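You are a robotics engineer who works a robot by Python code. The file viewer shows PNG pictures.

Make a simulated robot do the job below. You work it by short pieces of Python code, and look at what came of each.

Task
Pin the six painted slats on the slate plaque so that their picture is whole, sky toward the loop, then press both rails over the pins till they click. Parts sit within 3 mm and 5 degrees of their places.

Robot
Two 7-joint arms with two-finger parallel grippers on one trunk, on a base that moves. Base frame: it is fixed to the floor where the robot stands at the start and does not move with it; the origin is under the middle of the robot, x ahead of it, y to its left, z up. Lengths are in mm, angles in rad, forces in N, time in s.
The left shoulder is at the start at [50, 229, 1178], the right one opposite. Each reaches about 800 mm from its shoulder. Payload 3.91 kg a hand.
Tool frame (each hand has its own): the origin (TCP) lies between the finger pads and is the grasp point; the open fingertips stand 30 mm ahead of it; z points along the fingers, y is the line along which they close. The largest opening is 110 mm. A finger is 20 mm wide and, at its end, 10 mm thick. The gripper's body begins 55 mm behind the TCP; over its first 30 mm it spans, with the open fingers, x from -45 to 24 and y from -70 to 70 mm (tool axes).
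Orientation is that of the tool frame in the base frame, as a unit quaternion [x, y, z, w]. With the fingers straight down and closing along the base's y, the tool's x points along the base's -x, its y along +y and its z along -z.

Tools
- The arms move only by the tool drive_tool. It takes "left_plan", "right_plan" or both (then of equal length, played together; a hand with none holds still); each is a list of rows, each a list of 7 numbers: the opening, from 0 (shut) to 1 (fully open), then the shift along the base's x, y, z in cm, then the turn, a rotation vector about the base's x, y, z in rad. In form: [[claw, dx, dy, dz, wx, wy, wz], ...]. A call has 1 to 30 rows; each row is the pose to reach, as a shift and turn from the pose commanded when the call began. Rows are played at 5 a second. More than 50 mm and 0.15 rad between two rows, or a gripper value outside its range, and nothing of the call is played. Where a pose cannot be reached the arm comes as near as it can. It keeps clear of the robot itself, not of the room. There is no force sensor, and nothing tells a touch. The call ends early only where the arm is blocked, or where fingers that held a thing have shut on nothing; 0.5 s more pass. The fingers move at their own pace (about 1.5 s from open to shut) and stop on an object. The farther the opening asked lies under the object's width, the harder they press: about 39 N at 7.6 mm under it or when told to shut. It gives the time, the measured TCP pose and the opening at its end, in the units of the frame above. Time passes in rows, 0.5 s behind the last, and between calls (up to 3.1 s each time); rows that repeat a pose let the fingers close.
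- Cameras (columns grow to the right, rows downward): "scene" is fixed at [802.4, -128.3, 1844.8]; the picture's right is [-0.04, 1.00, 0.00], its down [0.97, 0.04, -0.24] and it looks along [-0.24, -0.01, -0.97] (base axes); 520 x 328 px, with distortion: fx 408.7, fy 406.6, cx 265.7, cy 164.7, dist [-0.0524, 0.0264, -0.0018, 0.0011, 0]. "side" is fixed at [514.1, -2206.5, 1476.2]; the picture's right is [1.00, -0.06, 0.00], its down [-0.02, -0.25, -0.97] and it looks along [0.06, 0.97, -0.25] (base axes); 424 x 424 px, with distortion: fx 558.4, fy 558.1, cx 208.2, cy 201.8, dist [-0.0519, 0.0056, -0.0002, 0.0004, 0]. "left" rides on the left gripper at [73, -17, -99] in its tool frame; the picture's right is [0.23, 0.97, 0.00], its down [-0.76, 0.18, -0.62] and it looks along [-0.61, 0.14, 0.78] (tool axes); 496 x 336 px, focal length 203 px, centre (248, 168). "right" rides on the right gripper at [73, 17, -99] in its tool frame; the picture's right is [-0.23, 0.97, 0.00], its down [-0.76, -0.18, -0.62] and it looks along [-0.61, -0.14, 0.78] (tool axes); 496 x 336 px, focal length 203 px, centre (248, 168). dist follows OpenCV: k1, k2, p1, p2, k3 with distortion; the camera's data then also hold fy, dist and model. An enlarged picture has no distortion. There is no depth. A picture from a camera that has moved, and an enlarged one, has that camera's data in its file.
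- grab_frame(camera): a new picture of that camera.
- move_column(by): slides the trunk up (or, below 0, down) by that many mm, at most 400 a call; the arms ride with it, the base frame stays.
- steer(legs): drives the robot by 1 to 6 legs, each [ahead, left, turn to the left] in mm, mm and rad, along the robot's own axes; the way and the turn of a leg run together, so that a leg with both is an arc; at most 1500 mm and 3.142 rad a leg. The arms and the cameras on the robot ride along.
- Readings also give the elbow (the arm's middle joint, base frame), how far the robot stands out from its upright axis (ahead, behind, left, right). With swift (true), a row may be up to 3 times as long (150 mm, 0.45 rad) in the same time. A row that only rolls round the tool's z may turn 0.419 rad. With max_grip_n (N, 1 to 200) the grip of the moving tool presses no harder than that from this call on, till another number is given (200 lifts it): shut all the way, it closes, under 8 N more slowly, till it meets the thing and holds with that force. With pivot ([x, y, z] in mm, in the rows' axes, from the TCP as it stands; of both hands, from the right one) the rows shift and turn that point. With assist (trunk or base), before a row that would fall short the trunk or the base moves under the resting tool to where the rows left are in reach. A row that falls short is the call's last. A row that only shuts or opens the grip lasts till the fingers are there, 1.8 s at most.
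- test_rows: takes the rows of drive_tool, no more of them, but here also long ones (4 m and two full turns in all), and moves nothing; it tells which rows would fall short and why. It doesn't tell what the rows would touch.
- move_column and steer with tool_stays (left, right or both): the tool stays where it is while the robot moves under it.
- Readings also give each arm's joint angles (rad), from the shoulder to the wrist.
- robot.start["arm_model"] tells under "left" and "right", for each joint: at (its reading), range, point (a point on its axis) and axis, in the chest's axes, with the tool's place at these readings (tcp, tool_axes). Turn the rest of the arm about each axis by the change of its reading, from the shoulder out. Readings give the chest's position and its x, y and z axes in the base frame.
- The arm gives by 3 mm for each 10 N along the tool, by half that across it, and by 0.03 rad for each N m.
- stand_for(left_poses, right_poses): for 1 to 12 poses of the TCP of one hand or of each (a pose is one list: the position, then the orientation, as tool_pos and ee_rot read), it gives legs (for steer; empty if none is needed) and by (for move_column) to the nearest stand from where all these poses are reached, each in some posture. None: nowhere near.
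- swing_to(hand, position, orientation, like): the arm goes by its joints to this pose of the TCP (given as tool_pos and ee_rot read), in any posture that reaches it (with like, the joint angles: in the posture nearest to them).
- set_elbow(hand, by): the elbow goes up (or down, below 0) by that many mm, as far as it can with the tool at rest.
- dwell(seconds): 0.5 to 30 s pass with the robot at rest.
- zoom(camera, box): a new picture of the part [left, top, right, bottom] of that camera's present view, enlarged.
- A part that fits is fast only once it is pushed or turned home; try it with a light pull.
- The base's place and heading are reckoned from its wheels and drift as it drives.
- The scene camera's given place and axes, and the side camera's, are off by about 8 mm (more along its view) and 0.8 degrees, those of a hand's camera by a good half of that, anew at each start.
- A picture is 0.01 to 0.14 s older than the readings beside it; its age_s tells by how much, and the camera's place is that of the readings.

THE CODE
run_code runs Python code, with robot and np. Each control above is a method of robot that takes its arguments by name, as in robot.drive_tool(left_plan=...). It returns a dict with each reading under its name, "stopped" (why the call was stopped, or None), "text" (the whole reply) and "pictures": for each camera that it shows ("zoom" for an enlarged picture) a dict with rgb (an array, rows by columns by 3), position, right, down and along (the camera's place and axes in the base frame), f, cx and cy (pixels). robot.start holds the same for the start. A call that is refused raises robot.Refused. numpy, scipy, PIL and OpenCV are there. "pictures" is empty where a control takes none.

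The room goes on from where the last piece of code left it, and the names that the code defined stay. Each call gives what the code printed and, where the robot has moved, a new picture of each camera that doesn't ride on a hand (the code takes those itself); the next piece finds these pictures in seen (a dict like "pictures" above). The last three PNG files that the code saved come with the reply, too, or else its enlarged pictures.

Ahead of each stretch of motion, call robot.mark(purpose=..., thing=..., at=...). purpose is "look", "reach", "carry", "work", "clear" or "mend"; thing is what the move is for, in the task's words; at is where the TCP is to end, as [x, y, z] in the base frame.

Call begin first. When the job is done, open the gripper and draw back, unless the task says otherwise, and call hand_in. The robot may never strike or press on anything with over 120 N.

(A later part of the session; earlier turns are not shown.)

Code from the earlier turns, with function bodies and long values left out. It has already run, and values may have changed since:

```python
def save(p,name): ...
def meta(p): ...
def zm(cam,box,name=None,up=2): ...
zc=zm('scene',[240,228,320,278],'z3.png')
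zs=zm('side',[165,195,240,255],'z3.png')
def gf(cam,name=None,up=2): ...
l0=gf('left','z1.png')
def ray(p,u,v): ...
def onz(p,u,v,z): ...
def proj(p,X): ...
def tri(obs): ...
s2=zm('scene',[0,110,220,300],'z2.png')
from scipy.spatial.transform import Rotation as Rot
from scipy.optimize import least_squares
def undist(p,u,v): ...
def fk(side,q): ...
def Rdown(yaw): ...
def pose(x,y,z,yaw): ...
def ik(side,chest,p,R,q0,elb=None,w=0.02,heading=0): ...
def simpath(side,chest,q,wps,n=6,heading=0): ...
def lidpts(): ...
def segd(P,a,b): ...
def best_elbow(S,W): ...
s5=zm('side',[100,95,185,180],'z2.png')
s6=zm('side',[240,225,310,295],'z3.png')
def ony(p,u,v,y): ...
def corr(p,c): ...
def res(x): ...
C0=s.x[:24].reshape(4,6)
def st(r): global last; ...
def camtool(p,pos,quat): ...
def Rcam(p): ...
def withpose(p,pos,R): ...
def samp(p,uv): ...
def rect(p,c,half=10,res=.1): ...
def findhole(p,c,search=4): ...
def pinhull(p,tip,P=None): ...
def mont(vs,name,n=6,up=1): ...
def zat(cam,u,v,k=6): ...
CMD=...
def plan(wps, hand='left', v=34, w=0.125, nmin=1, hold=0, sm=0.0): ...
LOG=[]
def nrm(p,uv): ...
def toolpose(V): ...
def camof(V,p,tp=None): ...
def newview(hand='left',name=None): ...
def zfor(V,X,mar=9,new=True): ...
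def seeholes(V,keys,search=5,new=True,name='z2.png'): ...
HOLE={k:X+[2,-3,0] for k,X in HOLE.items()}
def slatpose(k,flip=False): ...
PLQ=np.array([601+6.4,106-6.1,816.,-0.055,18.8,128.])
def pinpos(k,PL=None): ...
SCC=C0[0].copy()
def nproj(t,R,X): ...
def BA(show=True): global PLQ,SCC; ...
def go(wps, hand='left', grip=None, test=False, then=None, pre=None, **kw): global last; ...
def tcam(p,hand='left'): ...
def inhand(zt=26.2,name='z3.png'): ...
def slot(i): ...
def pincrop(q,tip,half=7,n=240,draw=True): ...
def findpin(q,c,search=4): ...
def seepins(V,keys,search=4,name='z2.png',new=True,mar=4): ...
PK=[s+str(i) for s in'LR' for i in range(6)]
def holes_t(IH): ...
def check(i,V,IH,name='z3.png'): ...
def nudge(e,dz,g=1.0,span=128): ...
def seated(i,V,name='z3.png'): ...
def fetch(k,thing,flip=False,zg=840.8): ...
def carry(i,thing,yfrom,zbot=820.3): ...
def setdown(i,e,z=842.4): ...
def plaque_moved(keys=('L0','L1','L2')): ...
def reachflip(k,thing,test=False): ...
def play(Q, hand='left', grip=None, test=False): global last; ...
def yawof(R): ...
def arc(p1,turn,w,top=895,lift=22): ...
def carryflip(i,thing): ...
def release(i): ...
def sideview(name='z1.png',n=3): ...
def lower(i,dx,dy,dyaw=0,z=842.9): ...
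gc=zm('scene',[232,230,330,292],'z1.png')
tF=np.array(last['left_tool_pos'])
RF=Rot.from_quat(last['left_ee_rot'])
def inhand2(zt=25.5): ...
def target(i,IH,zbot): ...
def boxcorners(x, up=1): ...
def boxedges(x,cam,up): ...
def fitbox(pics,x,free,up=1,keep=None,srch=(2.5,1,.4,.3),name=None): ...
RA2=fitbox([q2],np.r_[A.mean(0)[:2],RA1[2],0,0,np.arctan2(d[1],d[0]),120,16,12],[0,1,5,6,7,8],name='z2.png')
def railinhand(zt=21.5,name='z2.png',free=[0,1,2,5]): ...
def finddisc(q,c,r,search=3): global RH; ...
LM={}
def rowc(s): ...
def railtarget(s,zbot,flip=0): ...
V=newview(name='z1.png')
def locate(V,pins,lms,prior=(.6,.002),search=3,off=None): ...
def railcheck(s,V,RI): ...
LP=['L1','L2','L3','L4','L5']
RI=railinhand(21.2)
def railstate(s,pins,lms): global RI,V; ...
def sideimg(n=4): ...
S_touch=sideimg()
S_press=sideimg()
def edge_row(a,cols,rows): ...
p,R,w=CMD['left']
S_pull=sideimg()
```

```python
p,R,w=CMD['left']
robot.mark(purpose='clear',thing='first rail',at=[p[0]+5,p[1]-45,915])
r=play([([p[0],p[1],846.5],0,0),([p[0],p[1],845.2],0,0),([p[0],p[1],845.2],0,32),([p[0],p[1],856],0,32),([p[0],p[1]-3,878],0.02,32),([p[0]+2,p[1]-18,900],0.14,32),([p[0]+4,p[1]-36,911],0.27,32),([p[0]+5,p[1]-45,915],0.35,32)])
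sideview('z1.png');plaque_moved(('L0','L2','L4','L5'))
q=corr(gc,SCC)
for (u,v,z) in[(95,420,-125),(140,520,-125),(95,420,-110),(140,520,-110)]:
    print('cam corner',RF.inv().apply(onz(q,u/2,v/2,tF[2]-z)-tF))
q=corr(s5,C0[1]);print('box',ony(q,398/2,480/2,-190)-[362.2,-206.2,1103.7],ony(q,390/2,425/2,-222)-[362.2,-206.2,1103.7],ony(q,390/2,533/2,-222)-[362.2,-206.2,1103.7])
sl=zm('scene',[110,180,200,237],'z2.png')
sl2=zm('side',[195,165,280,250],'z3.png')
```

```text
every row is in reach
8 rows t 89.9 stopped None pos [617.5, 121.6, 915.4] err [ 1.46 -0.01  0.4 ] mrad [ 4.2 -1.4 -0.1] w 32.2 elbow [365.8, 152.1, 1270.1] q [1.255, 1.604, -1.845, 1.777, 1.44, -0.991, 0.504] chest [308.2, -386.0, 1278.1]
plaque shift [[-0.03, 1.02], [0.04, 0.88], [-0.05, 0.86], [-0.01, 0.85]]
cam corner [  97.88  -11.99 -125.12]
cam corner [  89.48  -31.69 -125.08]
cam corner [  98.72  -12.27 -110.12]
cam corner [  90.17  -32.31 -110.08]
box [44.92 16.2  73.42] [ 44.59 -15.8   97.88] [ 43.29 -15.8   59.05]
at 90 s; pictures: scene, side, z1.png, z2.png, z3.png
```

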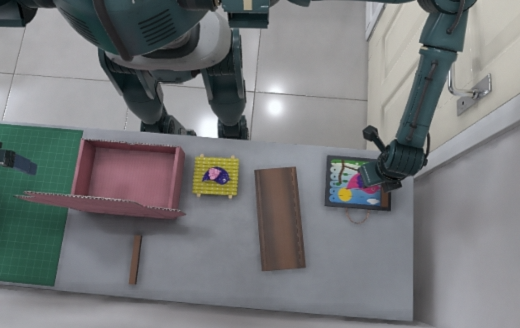

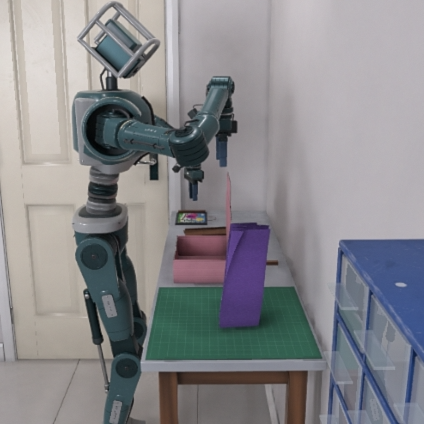

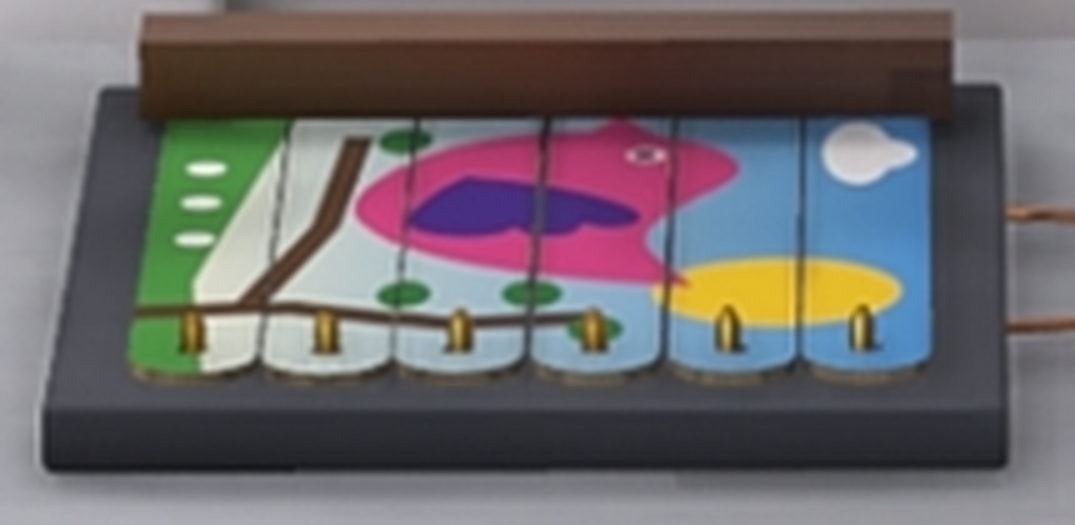

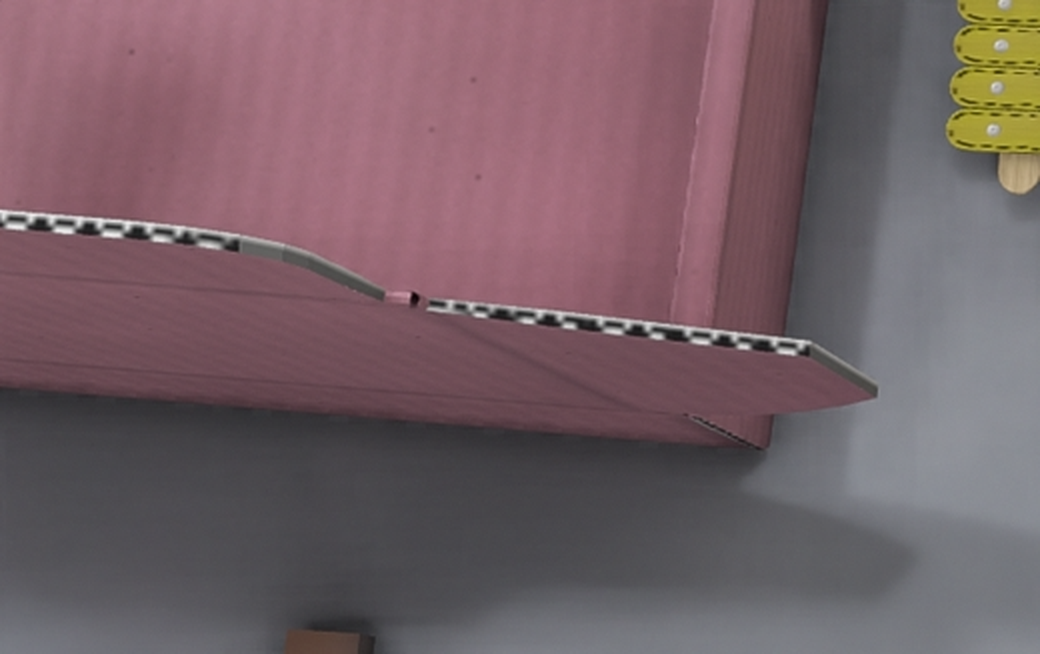

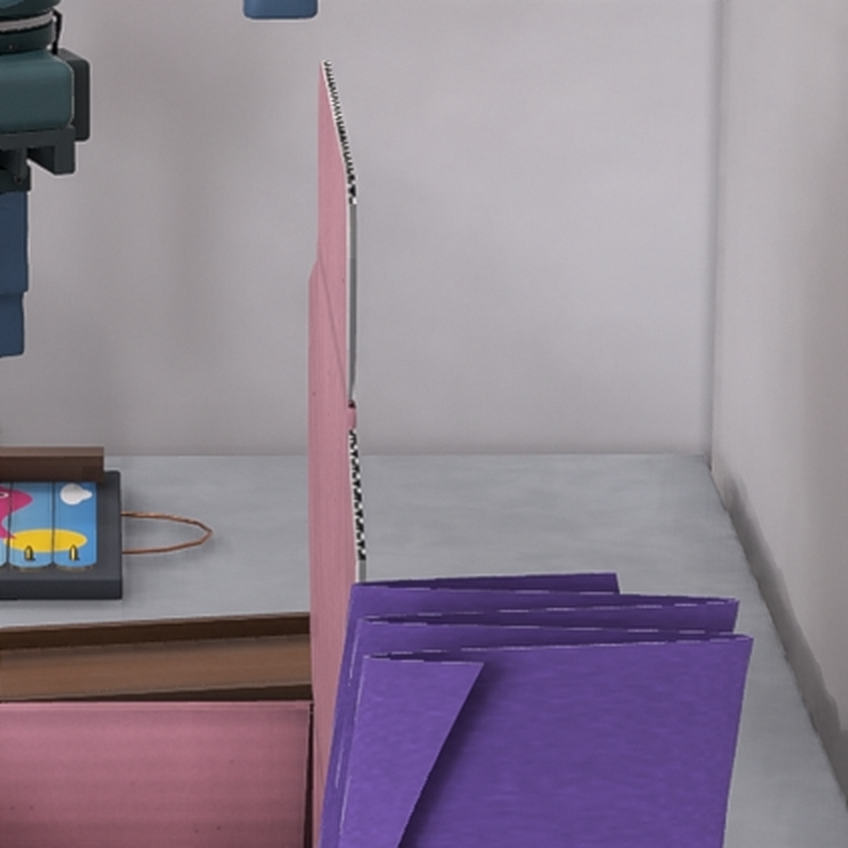

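```python
# side camera in the present frame, from pins and slat holes seen at the start
SO=[(pinpos('L0'),169,366),(pinpos('L3'),321,366),(pinpos('L5'),423,366),(pinpos('R0'),182,275),(pinpos('R5'),423,274),(HOLE['A1'],253,442),(HOLE['B1'],377,435),(HOLE['C1'],496,429),(HOLE['D1'],623,423)]
r2c=boxcorners(RA2)[4]
s=least_squares(lambda c:np.concatenate([(proj(corr(zs,c),X)-[u/2,v/2])/.5 for X,u,v in SO]+[(proj(corr(s6,c),r2c)-[463/2,446/2])/.5,(c-C0[1])/[8,8,8,.005,.005,.008]]),C0[1],x_scale='jac');SDC=s.x;print(abs(s.fun).max())
a=corr(sl,SCC);b=corr(sl2,SDC)
print('lid top +y',tri([(a,240/2,245/2),(b,327/2,62/2)]))
print('lid top -y',tri([(corr(s2,SCC),93/2,281/2),(b,352/2,197/2)]))
print('flap top',tri([(a,810/2,345/2),(b,312/2,268/2)]))
print('box back corner',onz(a,767/2,450/2,799.2),onz(a,0,388/2,799.2))
print('table back',onz(corr(s2,SCC),500/2,645/2,799.2),onz(b,848/2,812/2,799.2),onz(b,706/2,456/2,799.2),onz(corr(s6,SDC),560/2,450/2,799.2))
print('wall corner',ony(b,714/2,400/2,260),ony(b,714/2,400/2,310))
def lidpts():
    P=[]
    for y in np.arange(-660,-305,7):
        top=1108 if -595<=y<=-368 else 1040
        for z in np.arange(810,top+1,6): P.append([717+(y+385)*0.05,y,z])
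    return np.array(P)
LID=lidpts()
for bx,by,h in[(310,-384,0),(300,-520,0),(295,-640,0),(310,-384,-.5),(275,-434,-.55),(285,-450,-.45),(255,-430,-.75)]:
    S=np.array([bx,by,1278.])+Rot.from_rotvec([0,0,h]).apply([50,229,0])
    print(bx,by,h,S.round(),[best_elbow(S,np.array([wx,-459,1023.])) for wx in(816,836)],round(np.linalg.norm(S-[604,39,1035])))
```

```text
1.2410226988602062
lid top +y (array([ 711.52, -385.84, 1106.25]), [1.25, 1.25])
lid top -y (array([ 698.43, -587.32, 1104.71]), [0.99, 0.99])
flap top (array([ 715.02, -311.2 , 1017.69]), [0.71, 0.71])
box back corner [ 712.89 -364.12  799.2 ] [ 702.32 -538.43  799.2 ]
table back [ 911.62 -434.96  799.2 ] [ 919.41 -278.05  799.2 ] [952.   223.66 799.2 ] [ 908.57 -443.97  799.2 ]
wall corner [961.55 260.   816.04] [970.46 310.   802.86]
310 -384 0 [ 360. -155. 1278.] [(604, [0, 0, 2, 3, 2, 3]), None] 395
300 -520 0 [ 350. -291. 1278.] [(557, [14, 27, 34, 35, 30, 19]), (574, [19, 31, 37, 38, 32, 21])] 482
295 -640 0 [ 345. -411. 1278.] [(538, [28, 38, 42, 40, 31, 15]), (555, [33, 44, 48, 45, 36, 20])] 573
310 -384 -0.5 [ 464. -207. 1278.] [(503, [33, 53, 67, 76, 80, 78]), (517, [44, 64, 79, 87, 89, 88])] 373
275 -434 -0.55 [ 437. -265. 1278.] [(496, [37, 55, 67, 73, 73, 67]), (512, [47, 66, 78, 84, 82, 76])] 423
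285 -450 -0.45 [ 430. -266. 1278.] [(502, [35, 53, 64, 70, 69, 63]), (517, [45, 63, 75, 80, 78, 71])] 427
255 -430 -0.75 [ 448. -297. 1278.] [(477, [45, 63, 74, 80, 78, 70]), (492, [56, 75, 86, 91, 89, 80])] 443
at 90 s; pictures: none, as the robot has not moved
```

```python
def lidpts():
    P=[]
    for y in np.arange(-660,-299,5):
        top=1107 if -595<=y<=-380 else (1090 if -605<=y<=-370 else 1022)
        for z in np.arange(top,810,-6): P.append([713+(y+385)*0.06,y,z])
    return np.array(P)
LID=lidpts()
def elbow_at(S,W,t):
    d=np.linalg.norm(W-S);u=(W-S)/d;a=(310.6**2-300.7**2+d*d)/(2*d);r=np.sqrt(310.6**2-a*a)
    up=np.array([0,0,1.])-u*u[2];up/=np.linalg.norm(up);return S+a*u+r*(np.cos(t)*up+np.sin(t)*np.cross(up,u))
def armpts(r):
    A=np.array(r['chest axes']).T;return fk('left',r['left_joint angles'])[2]@A.T+r['chest position']
def swivel(r):
    P=armpts(r);S,E,W=P[1],P[3],P[5];u=(W-S)/np.linalg.norm(W-S);up=np.array([0,0,1.])-u*u[2];up/=np.linalg.norm(up)
    return np.degrees(np.arctan2((E-S)@np.cross(up,u),(E-S)@up))
print([(round(l[2]['left_tool_pos'][0]),round(l[2]['left_tool_pos'][1]),round(swivel(l[2]))) for l in LOG if 'chest axes' in l[2]])
for bx,by,h in[(275,-434,-.55),(275,-390,-.55),(275,-360,-.55),(265,-384,-.65),(290,-384,-.55)]:
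    S=np.array([bx,by,1278.])+Rot.from_rotvec([0,0,h]).apply([50,229,0]);W=np.array([827,-459,1023.])
    print(bx,by,h,S.round(),round(np.linalg.norm(S-W)),[round(segd(LID,elbow_at(S,W,np.radians(t)),W)) for t in(0,20,40,60,75,90,110)])
```

```text
[(637, -126, 71), (638, -109, 67), (637, -108, 67), (653, 97, 59), (655, 99, 57), (656, 100, 56), (770, -96, 69), (636, 100, 57), (637, 100, 56), (594, -112, 74), (592, -112, 73), (619, 101, 56), (616, 101, 55), (616, 102, 55), (616, 102, 55), (725, -100, 68), (600, 102, 56), (599, 102, 55), (599, 103, 54), (813, -91, 75), (578, 104, 55), (580, 103, 54), (580, 103, 54), (681, -103, 70), (560, 104, 53), (561, 106, 52), (561, 106, 52), (795, 38, 65), (612, 166, 55), (612, 166, 53), (612, 166, 53), (612, 167, 54), (618, 122, 66)]
275 -434 -0.55 [ 437. -265. 1278.] 505 [76, 82, 81, 77, 72, 66, 50]
275 -390 -0.55 [ 437. -221. 1278.] 523 [69, 76, 77, 77, 73, 69, 55]
275 -360 -0.55 [ 437. -191. 1278.] 537 [63, 71, 73, 75, 72, 69, 58]
265 -384 -0.65 [ 443. -232. 1278.] 514 [73, 81, 81, 80, 76, 71, 55]
290 -384 -0.55 [ 452. -215. 1278.] 515 [74, 82, 84, 84, 80, 76, 58]
at 90 s; pictures: none, as the robot has not moved
```

```python
PLQ[1]+=0.88
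for k in LM: LM[k]=LM[k]+[0,.88,0]
robot.mark(purpose='reach',thing='second rail',at=[827,-459,833.3])
b0=np.array(last['robot x, y, heading'])
def steer(legs):
    b0=np.array(last['robot x, y, heading']);r=robot.steer(legs=legs);st(r);b1=np.array(r['robot x, y, heading']);Rz=Rot.from_rotvec([0,0,b1[2]-b0[2]])
    for h in CMD:
        p,R,w=CMD[h];CMD[h]=[Rz.apply(p-[b0[0],b0[1],0])+[b1[0],b1[1],0],Rz*R,w]
        print(h,np.array(r[h+'_tool_pos'])-CMD[h][0],(Rot.from_quat(r[h+'_ee_rot'])*CMD[h][1].inv()).as_rotvec()*1e3)
    return r
r=steer([[-24,-24,-0.58]])
V=newview(name='z1.png')
```

```text
{'stopped': "stopped in leg 1: the robot was blocked (the scanner: something stands in the base's way); the commanded pose is now the measured one", 'time_s': 94.0, 'left_tool_pos': [687.6, 57.6, 914.6], 'left_ee_rot': [-0.06, 0.998, 0.002, 0.001], 'left_width': 32.2, 'left_joint angles': [1.253, 1.604, -1.845, 1.778, 1.442, -0.991, 0.503], 'left_elbow': [448.7, 130.4, 1272.1], 'right_tool_pos': [622.9, -655.8, 1204.4], 'chest position': [302.0, -391.1, 1278.3], 'robot x, y, heading': [302.8, -393.1, -0.164]}
left [ 2.76  0.51 -0.4 ] [ 4.12 -1.74 -6.95]
right [-0.85  3.13  1.2 ] [ 0.99 -0.16 -6.27]
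at 94 s; pictures: scene, side, z1.png
```

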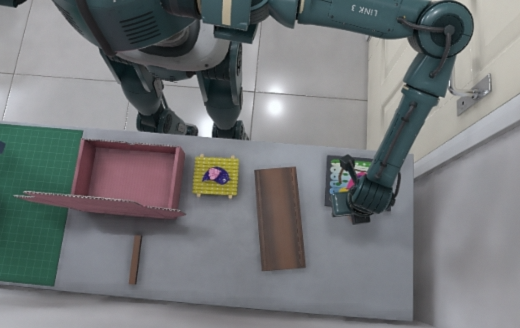

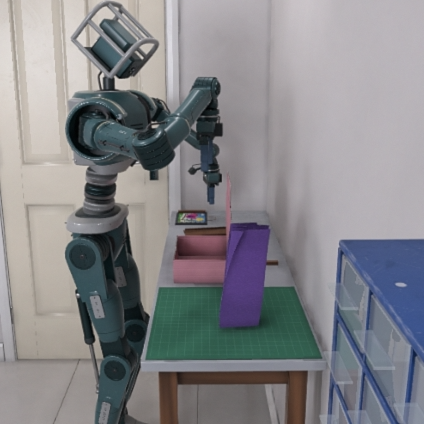

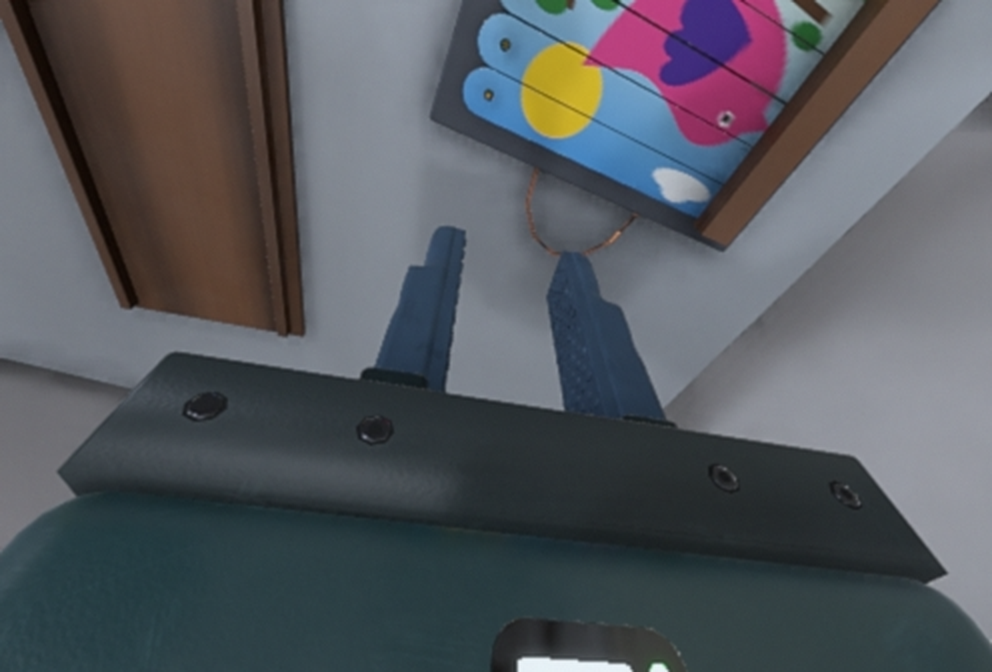

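```python
print(last['text'])
for h in CMD: CMD[h][0]=np.array(last[h+'_tool_pos']);CMD[h][1]=Rot.from_quat(last[h+'_ee_rot'])
t,R=toolpose(V);CMD['left'][0]=t;CMD['left'][1]=R
T1,T2=onz(corr(s2,SCC),300/2,58/2,799.2),onz(corr(s2,SCC),1000/2,114/2,799.2);print(T1,T2)
ex=lambda y:T1[0]+(T2[0]-T1[0])*(y-T1[1])/(T2[1]-T1[1]);a0=-np.arctan((T2[0]-T1[0])/(T2[1]-T1[1]));print(a0,ex(-383.7)-310.6,ex(-393.1)-302.8)
for h in(-.6,-.75,-.9,-1.05,-1.2):
  th=a0-h
  for sy in(-220,-260,-300,-350):
    off=Rot.from_rotvec([0,0,h]).apply([50,229,0]);by=sy-off[1];bx=ex(by)-(-5*np.cos(th)+130*np.sin(th)+178)
    S=np.array([bx,by,1278.])+off;W=np.array([827,-459,1023.])
    print(h,round(bx),round(by),S.round(),round(np.linalg.norm(S-W)),[round(segd(LID,elbow_at(S,W,np.radians(t)),W)) for t in(0,20,40,55,65,75)])
g1=zm('scene',[110,60,270,160],'z1.png');g2=zm('side',[60,200,200,424],'z2.png');g3=zm('scene',[320,0,500,230],'z3.png')
```

```text
time_s: 94.0
left_tool_pos: [687.6, 57.6, 914.6]
left_ee_rot: [-0.06, 0.998, 0.002, 0.001]
left_width: 32.2
left_joint angles: [1.253, 1.604, -1.845, 1.778, 1.442, -0.991, 0.503]
left_elbow: [448.7, 130.4, 1272.1]
right_tool_pos: [622.9, -655.8, 1204.4]
right_ee_rot: [0.085, 0.996, 0.0, 0.0]
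right_width: 109.8
right_joint angles: [1.45, 0.883, -1.011, 2.121, -1.382, 2.007, -1.883]
right_elbow: [481.3, -884.2, 1265.1]
trunk travel left (down, up): [-499.0, 4.0]
robot x, y, heading: [302.8, -393.1, -0.164]
stands out: [407.0, 295.0, 591.0, 527.0]
chest position: [302.0, -391.1, 1278.3]
chest axes: [[0.9858, -0.168, 0.0], [0.168, 0.9858, 0.0], [0.0, 0.0, 1.0]]
stopped in leg 1: the robot was blocked (the scanner: something stands in the base's way); the commanded pose is now the measured one
[ 467.61 -634.4   799.2 ] [502.59 -73.57 799.2 ]
-0.06229414660770264 172.64655585589082 179.86023226006438
-0.6 243 -381 [ 414. -220. 1278.] 541 [59, 64, 64, 63, 63, 60]
-0.6 241 -421 [ 411. -260. 1278.] 527 [65, 69, 67, 64, 63, 59]
-0.6 238 -461 [ 409. -300. 1278.] 515 [69, 72, 68, 62, 60, 55]
-0.6 235 -511 [ 406. -350. 1278.] 504 [73, 74, 67, 58, 53, 47]
-0.75 228 -353 [ 421. -220. 1278.] 536 [62, 68, 68, 68, 67, 64]
-0.75 226 -393 [ 419. -260. 1278.] 521 [68, 73, 71, 68, 67, 63]
-0.75 223 -433 [ 416. -300. 1278.] 509 [72, 76, 72, 66, 64, 59]
-0.75 220 -483 [ 413. -350. 1278.] 498 [77, 78, 71, 61, 56, 51]
-0.9 216 -323 [ 426. -220. 1278.] 532 [64, 71, 71, 70, 70, 67]
-0.9 213 -363 [ 424. -260. 1278.] 517 [70, 75, 73, 71, 69, 65]
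-0.9 211 -403 [ 421. -300. 1278.] 505 [75, 78, 74, 69, 66, 61]
-0.9 208 -453 [ 418. -350. 1278.] 494 [79, 80, 73, 64, 59, 53]
-1.05 205 -291 [ 429. -220. 1278.] 530 [65, 72, 72, 72, 71, 68]
-1.05 203 -331 [ 426. -260. 1278.] 515 [71, 77, 75, 72, 71, 67]
-1.05 200 -371 [ 424. -300. 1278.] 503 [76, 79, 76, 70, 68, 62]
-1.05 197 -421 [ 421. -350. 1278.] 492 [80, 81, 74, 65, 60, 54]
-1.2 197 -256 [ 429. -220. 1278.] 530 [65, 72, 72, 72, 71, 68]
-1.2 195 -296 [ 426. -260. 1278.] 515 [71, 77, 75, 72, 71, 67]
-1.2 192 -336 [ 424. -300. 1278.] 503 [76, 79, 76, 70, 68, 62]
-1.2 189 -386 [ 421. -350. 1278.] 492 [80, 81, 74, 65, 60, 54]
at 94 s; pictures: z1.png, z2.png, z3.png
```

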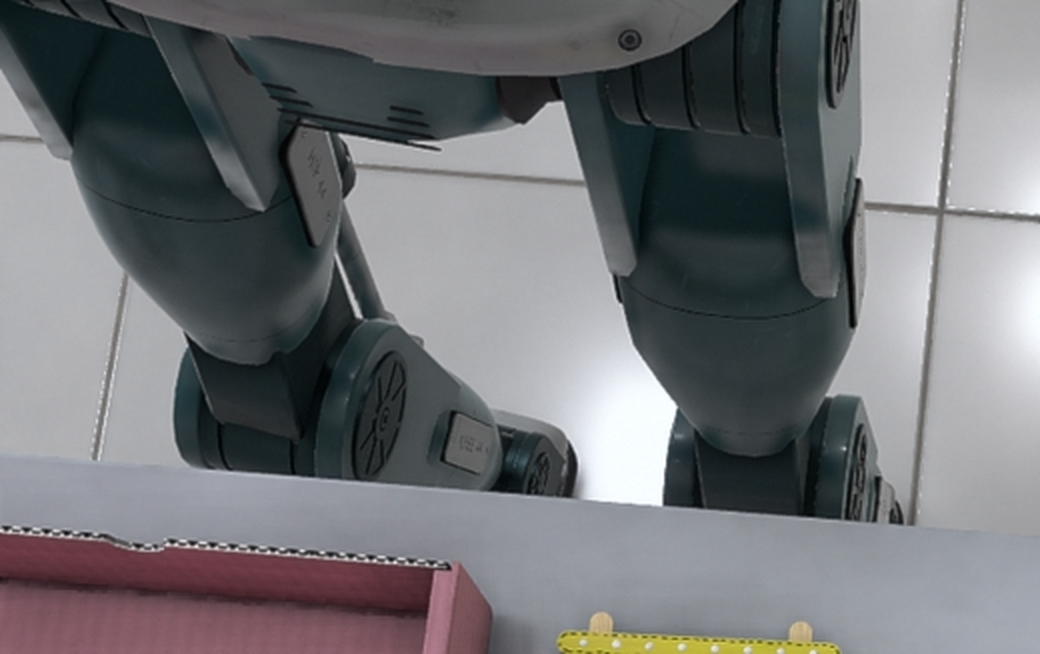

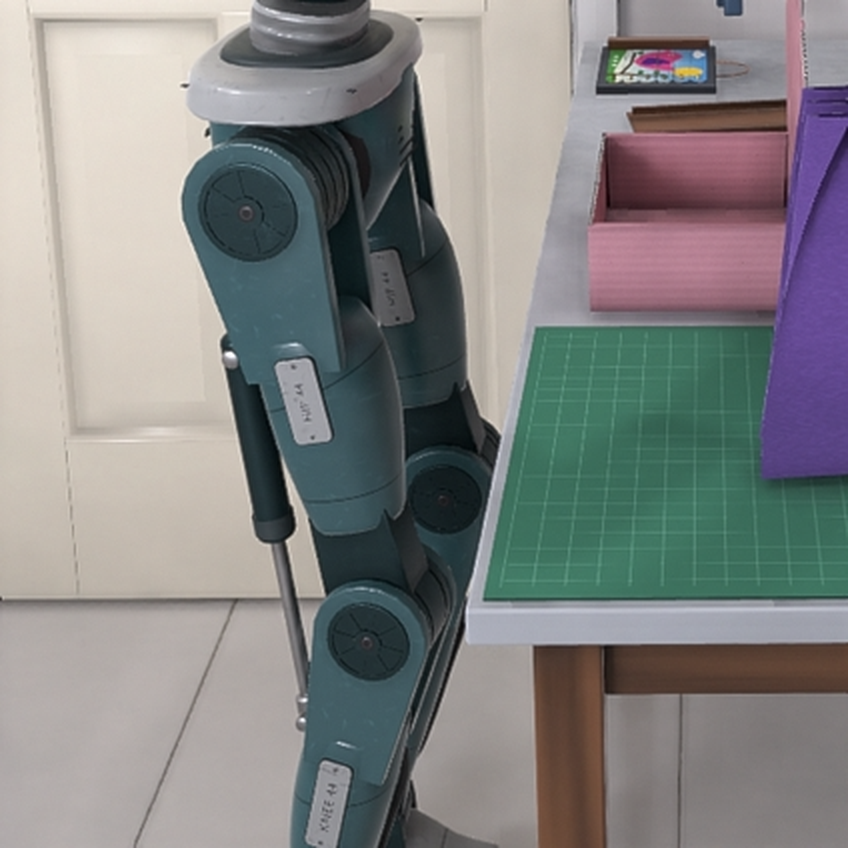

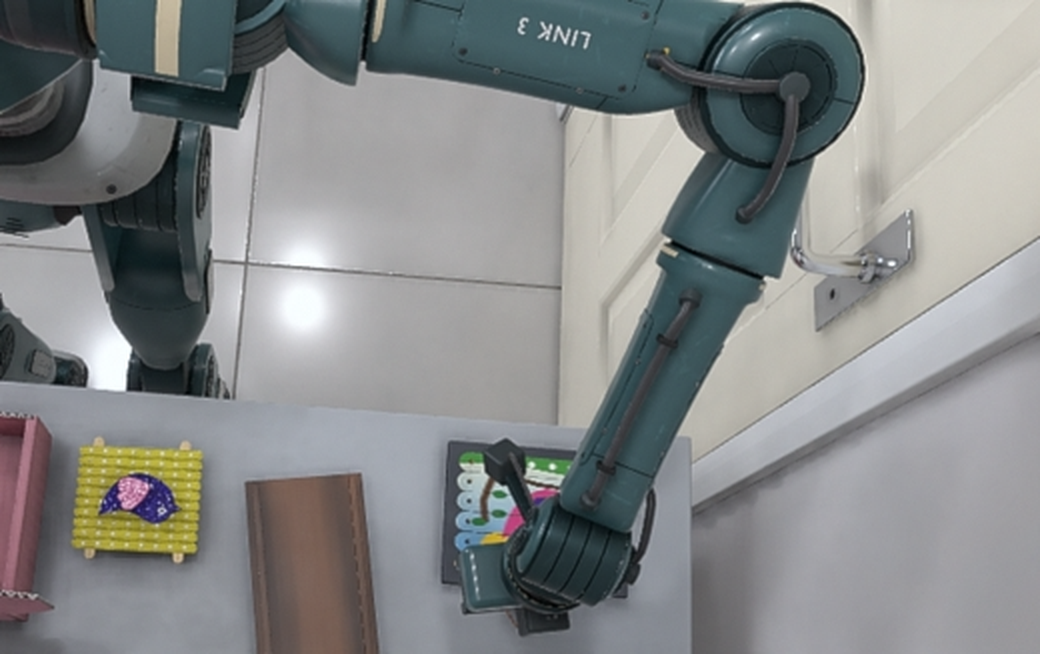

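```python
def legto(b0,b1):
    th=b1[2]-b0[2];d=Rot.from_rotvec([0,0,-(b0[2]+th/2)]).apply([b1[0]-b0[0],b1[1]-b0[1],0])/np.sinc(th/2/np.pi)
    return [float(d[0]),float(d[1]),float(th)]
b0=last['robot x, y, heading'];bm=[250,-378,-0.42];b1=[224,-367,-0.8]
legs=[legto(b0,bm),legto(bm,b1)];print(legs)
r=steer(legs)
V=newview(name='z1.png')
```

```text
[[-55.062020711726646, -0.7406407317579167, -0.256], [-27.779227451370353, -5.91394382424137, -0.38000000000000006]]
{'stopped': None, 'time_s': 96.7, 'left_tool_pos': [799.6, -229.7, 915.1], 'left_ee_rot': [0.253, 0.968, 0.002, 0.001], 'left_width': 32.2, 'left_joint angles': [1.253, 1.604, -1.845, 1.778, 1.442, -0.991, 0.503], 'left_elbow': [647.2, -29.4, 1271.1], 'right_tool_pos': [326.2, -768.2, 1204.0], 'chest position': [220.5, -365.2, 1279.4], 'robot x, y, heading': [223.7, -362.4, -0.801]}
left [-1.77 -0.85  0.23] [1.35 0.96 4.41]
right [ 1.43 -4.23 -0.4 ] [0.   0.   6.15]
at 97 s; pictures: scene, side, z1.png
```

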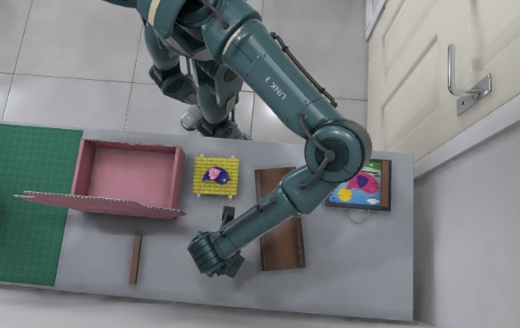

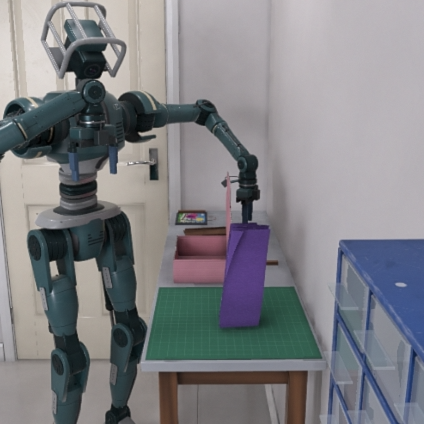

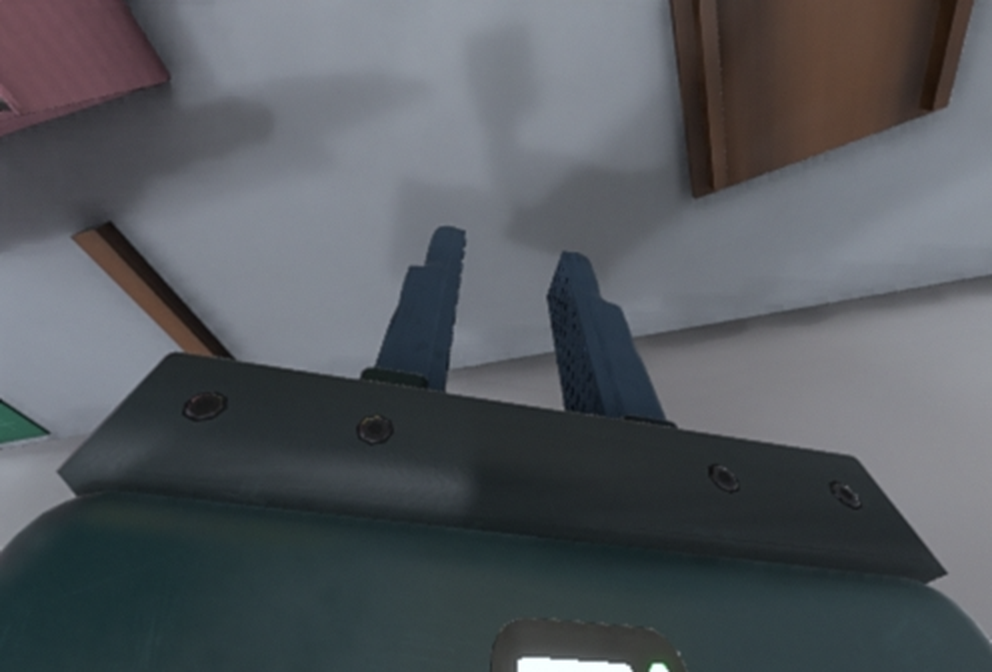

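```python
hv=camof(V,zm('left',[25,105,135,180]));q=camof(V,V['p'])
n0,n1=onz(q,72/2,237/2,811.1),onz(q,96/2,230/2,811.1);print(n0,n1,boxcorners(RA2)[[0,2]])
x0=RA2.copy();x0[:2]+=((n0+n1)/2-boxcorners(RA2)[[0,2]].mean(0))[:2];x0[6:]=[120,16,12]
RB=fitbox([hv],x0,[0,1,5],keep=lambda P:P[0]<x0[0]+35,name='z1.png')
print('rack corner now',onz(q,695/2,197/2,803),'before',onz(corr(zc,SCC),285/2,560/2,803))
print('box corner now',onz(q,171/2,81/2,799.2),'before',onz(corr(sl,SCC),767/2,450/2,799.2))
print('table back now',onz(q,500/2,361/2,799.2),onz(q,990/2,275/2,799.2))
print(armpts(last)[[1,3,5]],swivel(last))
```

```text
[ 755.51 -458.5   811.1 ] [ 756.13 -442.63  811.1 ] [[ 755.53 -464.81  811.14]
 [ 756.22 -448.7   811.14]]
box [ 815.37 -453.36  811.14    0.      0.    -33.09  120.     16.     12.  ] n 161 mad 0.051
rack corner now [ 832.76 -137.34  803.  ] before [ 836.27 -143.04  803.  ]
box corner now [ 712.18 -360.85  799.2 ] before [ 712.89 -364.12  799.2 ]
table back now [ 917.85 -267.84  799.2 ] [934.76  33.2  799.2 ]
[[ 419.66 -241.58 1279.47]
 [ 647.2   -30.19 1271.62]
 [ 796.68 -230.98 1105.04]] 66.08980576505941
at 97 s; pictures: z1.png
```

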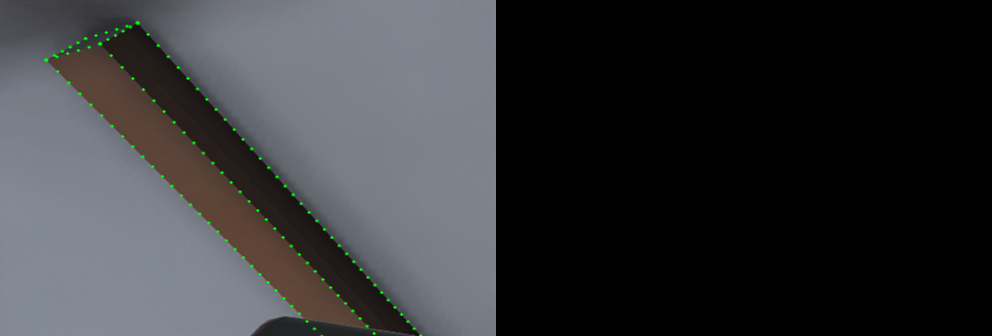

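```python
t,R=toolpose(V);CMD['left'][0]=(CMD['left'][0]+t)/2;CMD['left'][1]=Rot.concatenate([CMD['left'][1],R]).mean()
LID=lidpts()+[-1,5,0]
yw=RB[5];G=RB[:3]+11*np.array([np.cos(yw),np.sin(yw),0])
wp=[([834,-280,912],Rdown(-.3),32),([837,-365,898],Rdown(-.1),32),([G[0]+1,G[1],864],Rdown(yw),32)]
rows,_=plan(wp,v=26,sm=.6);S=armpts(last)[1]
for row in rows:
    p=CMD['left'][0]+np.array(row[1:4])*10;R=Rot.from_rotvec(row[4:])*CMD['left'][1];W=p+[0,0,190]
    cam=p+R.apply([[99,-12,-115],[90,-32,-115],[24,-70,-70]])
    print(p.round(),'cam',round(min(np.linalg.norm(LID-c,axis=1).min() for c in cam)),'forearm',[round(segd(LID,elbow_at(S,W,np.radians(a)),W)) for a in(60,75,85)])
go(wp,test=True,v=26,sm=.6)
r=go(wp,v=26,sm=.6);P=armpts(r);print('swivel',swivel(r),'clear',segd(LID,P[3],P[5]))
V=newview(name='z1.png');g=zm('side',[190,130,290,230],'z2.png')
```

```text
[ 808. -238.  915.] cam 38 forearm [136, 136, 136]
[ 820. -250.  914.] cam 52 forearm [139, 139, 139]
[ 832. -271.  913.] cam 31 forearm [143, 142, 141]
[ 835. -301.  910.] cam 20 forearm [138, 138, 135]
[ 837. -339.  903.] cam 23 forearm [122, 121, 120]
[ 837. -376.  895.] cam 25 forearm [110, 107, 104]
[ 835. -407.  885.] cam 25 forearm [98, 95, 91]
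[ 832. -430.  876.] cam 24 forearm [88, 85, 80]
[ 829. -444.  869.] cam 22 forearm [82, 78, 74]
[ 827. -454.  864.] cam 21 forearm [78, 73, 69]
10 every row is in reach
10 rows t 99.2 stopped None pos [826.1, -454.6, 864.4] err [-1.26 -0.88  0.4 ] mrad [2.  2.  1.1] w 32.2 elbow [721.2, -216.7, 1205.0] q [1.23, 0.909, -1.789, 1.299, 1.489, -1.051, 1.203] chest [220.7, -364.9, 1278.9]
swivel 73.93009128871209 clear 72.22183654640611
at 99 s; pictures: scene, side, z1.png, z2.png
```

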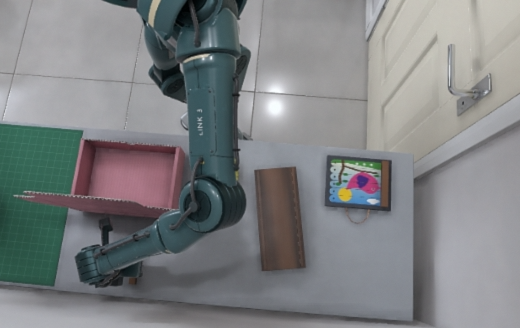

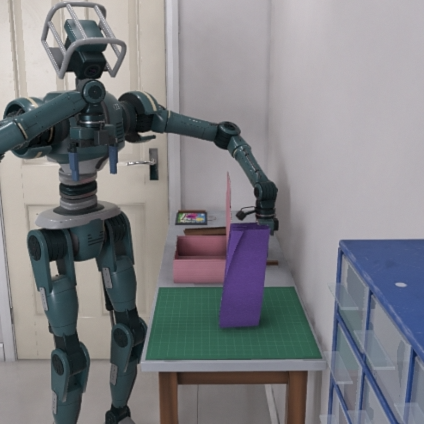

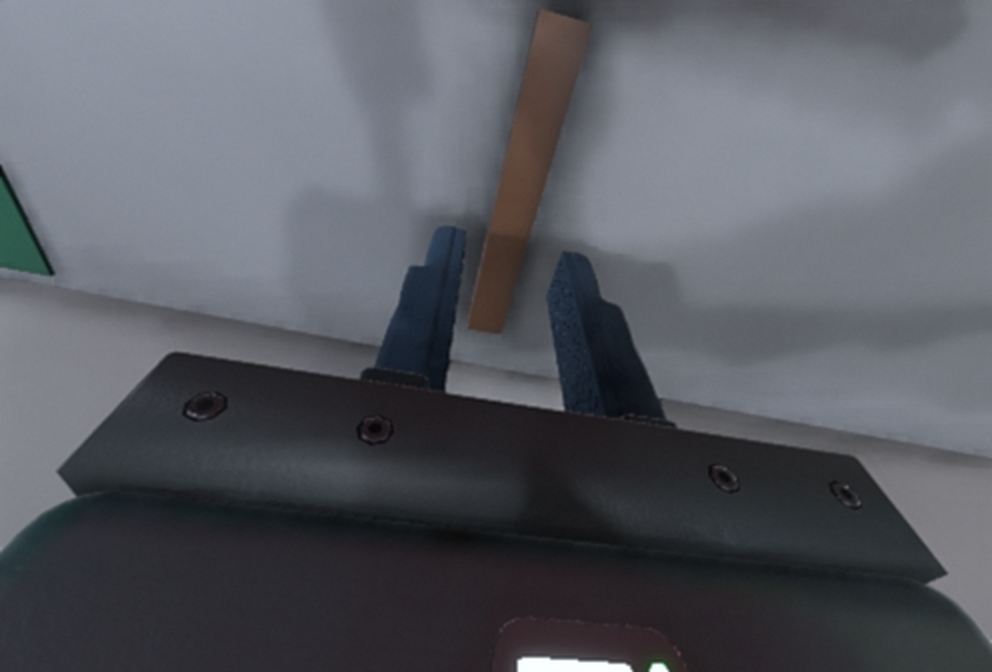

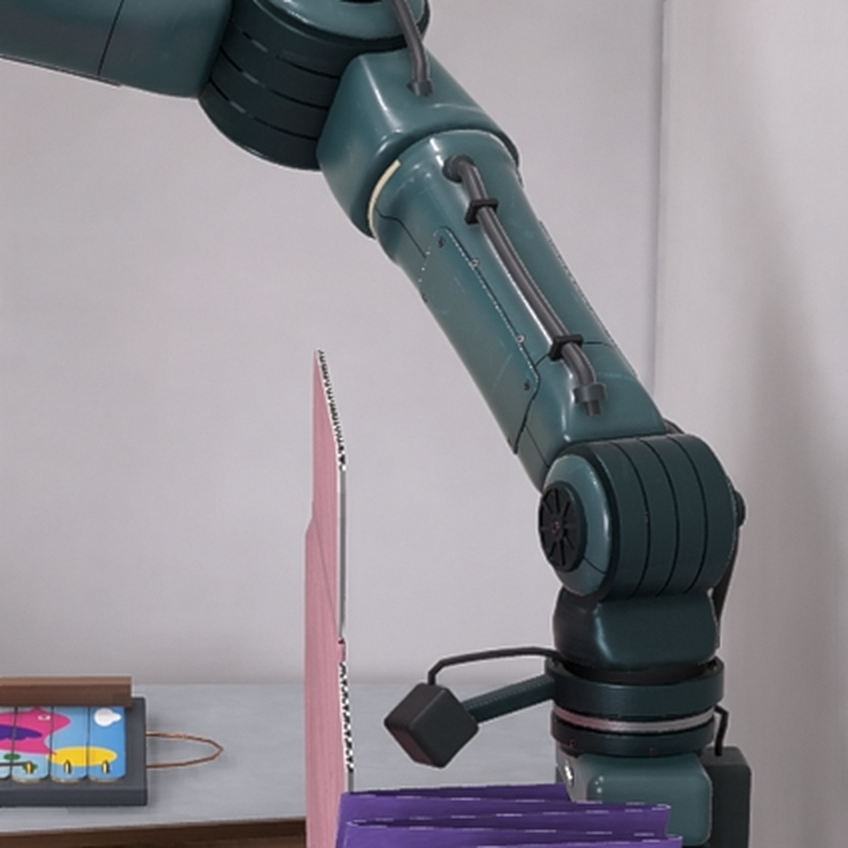

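```python
zs_=[camof(V,zat('left',u,v,k=5)) for u,v in[(275,30),(258,90),(245,145)]]
RB=fitbox(zs_,RB,[0,1,2,5]);yw=RB[5];G=RB[:3]+10*np.array([np.cos(yw),np.sin(yw),0])
t,R=toolpose(V);off=t-CMD['left'][0];print(G,off)
# the plaque is in full view of the scene camera now
qp=corr(zm('scene',[315,153,402,212]),SCC)
print([(findpin(qp,pinpos(k),2)[0]-pinpos(k))[:2].round(2).tolist() for k in PK[:6]])
r=go([([G[0]-.7*off[0],G[1]-.7*off[1],RB[2]+22.2],Rdown(yw),32)],sm=.5,nmin=3,then=0,grip=200)
P=armpts(r);print('swivel',swivel(r),'clear',segd(LID,P[3],P[5]))
def railinhand(zt=21.5,name='z2.png',free=[0,1,2,5]):
    zs_=[tcam(zat('left',*proj(tcam(l0),[x,0,zt]),k=5)) for x in(60,36,14)]
    return fitbox(zs_,[10,0,zt,0,0,0,120,16,12],free,up=-1,keep=lambda P:P[0]>14,srch=(1.5,.6,.25,.2),name=name)
RI=railinhand();g=gf('left','z1.png')
```

```text
box [ 815.67 -453.96  811.22    0.      0.    -34.29  120.     16.     12.  ] n 233 mad 0.031
[ 825.66 -454.3   811.22] [-0.88 -1.25 -0.18]
[[0.0, 0.16], [0.08, 0.08], [0.0, 0.04], [-0.04, 0.04], [-0.04, 0.08], [-0.08, 0.0]]
4 rows t 100.8 stopped None pos [825.4, -454.2, 833.7] err [-0.88 -0.78  0.28] mrad [2.  2.  2.3] w 14.8 elbow [719.5, -226.6, 1190.2] q [1.164, 0.862, -1.784, 1.216, 1.489, -0.995, 1.176] chest [220.7, -365.0, 1278.9]
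swivel 72.75880400740375 clear 64.08967555611758
box [  9.48  -0.06  21.32   0.     0.     1.41 120.    16.    12.  ] n 140 mad 0.023
at 101 s; pictures: scene, side, z2.png, z1.png
```

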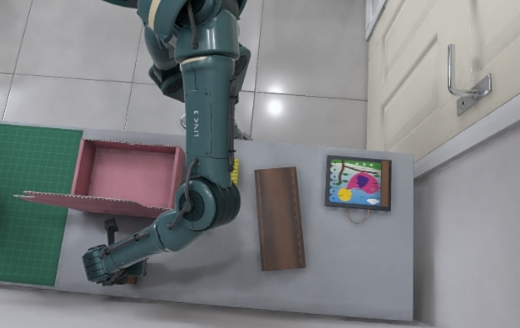

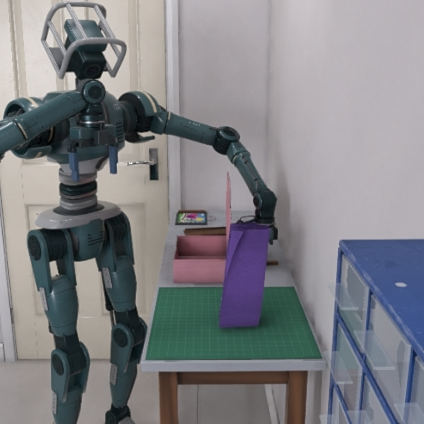

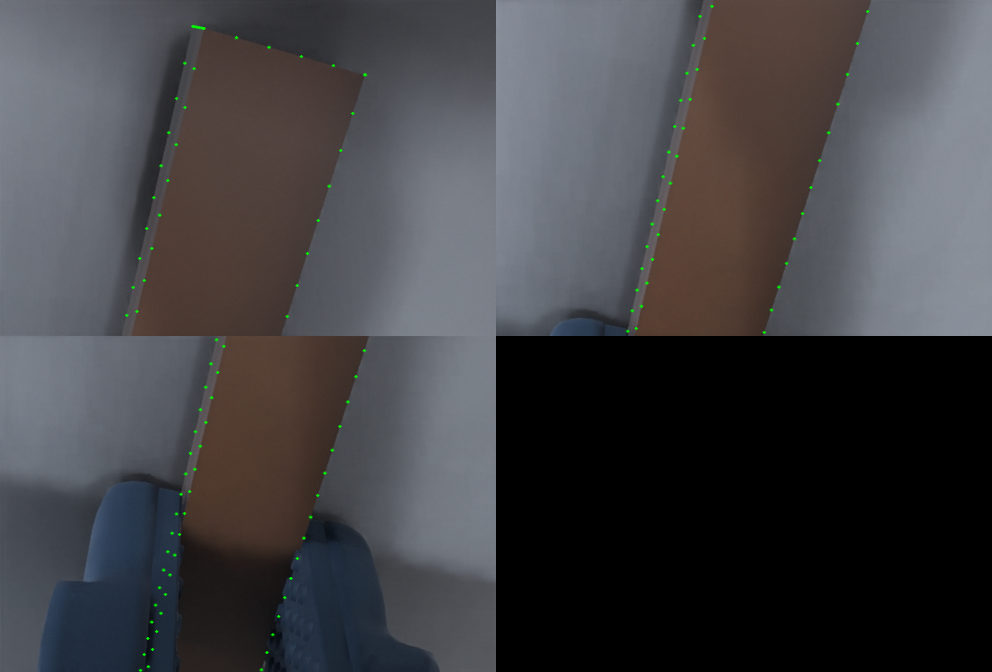

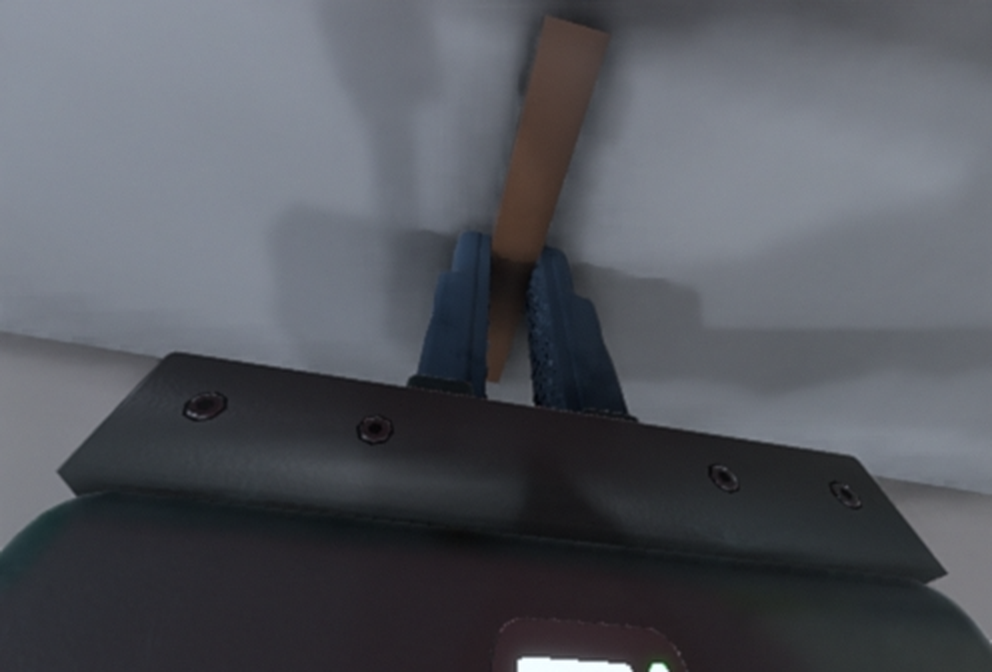

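```python
PLQ_old=PLQ.copy()
for k in LM:
    o=finddisc(qp,LM[k],3.2,1.5);print(k,o[0]-LM[k]);LM[k]=o[0]
LM_old=dict(LM)
def setframe(dx,dy,dz,da):
    global PLQ,LM
    PLQ=PLQ_old+[dx,dy,dz,da,0,0];Rz=Rot.from_rotvec([0,0,da]);LM={k:PLQ[:3]+Rz.apply(v-PLQ_old[:3]) for k,v in LM_old.items()}
setframe(-4.2,3.6,0,.008)
t,R=railtarget('L',PLQ[2]+10);p0=CMD['left'][0];print(t)
robot.mark(purpose='carry',thing='second rail',at=[t[0],t[1],845.8])
wp=[(p0+[2,2,26],None,0),([836,-385,890],None,0),([836,-290,900],None,0),([815,-205,902],None,0),([720,-65,900],R,0),(t+[6,-6,22],R,0),(t,R,0)]
rows,_=plan(wp,v=32,sm=.45);tx=robot.test_rows(left_plan=rows)['text'];print(len(rows),tx)
print([round(min(np.linalg.norm(LID-c,axis=1).min() for c in p0+np.array(row[1:4])*10+R.apply([[99,-12,-115],[90,-32,-115]]))) for row in rows])
assert tx.startswith('every row')
r=go(wp,v=32,sm=.45)
V=newview(name='z1.png');g=zm('scene',[305,153,392,212],'z2.png');sideview('z3.png')
```

```text
f1 [0.15 0.09 0.  ]
f2 [0.12 0.07 0.  ]
f3 [-0.06  0.06  0.  ]
eye [0.18 0.01 0.  ]
[609.85  42.31 860.73]
20 every row is in reach
[21, 22, 24, 26, 25, 23, 20, 25, 50, 89, 130, 172, 212, 249, 286, 317, 340, 355, 363, 368]
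20 rows t 105.3 stopped None pos [610.3, 42.0, 860.7] err [ 0.45 -0.31 -0.03] mrad [ 4.  -0.1  3.2] w 14.8 elbow [492.5, 57.2, 1327.5] q [1.176, 2.187, -2.421, 1.812, 1.571, -0.386, 0.26] chest [220.8, -365.0, 1278.9]
at 105 s; pictures: scene, side, z1.png, z2.png, z3.png
```

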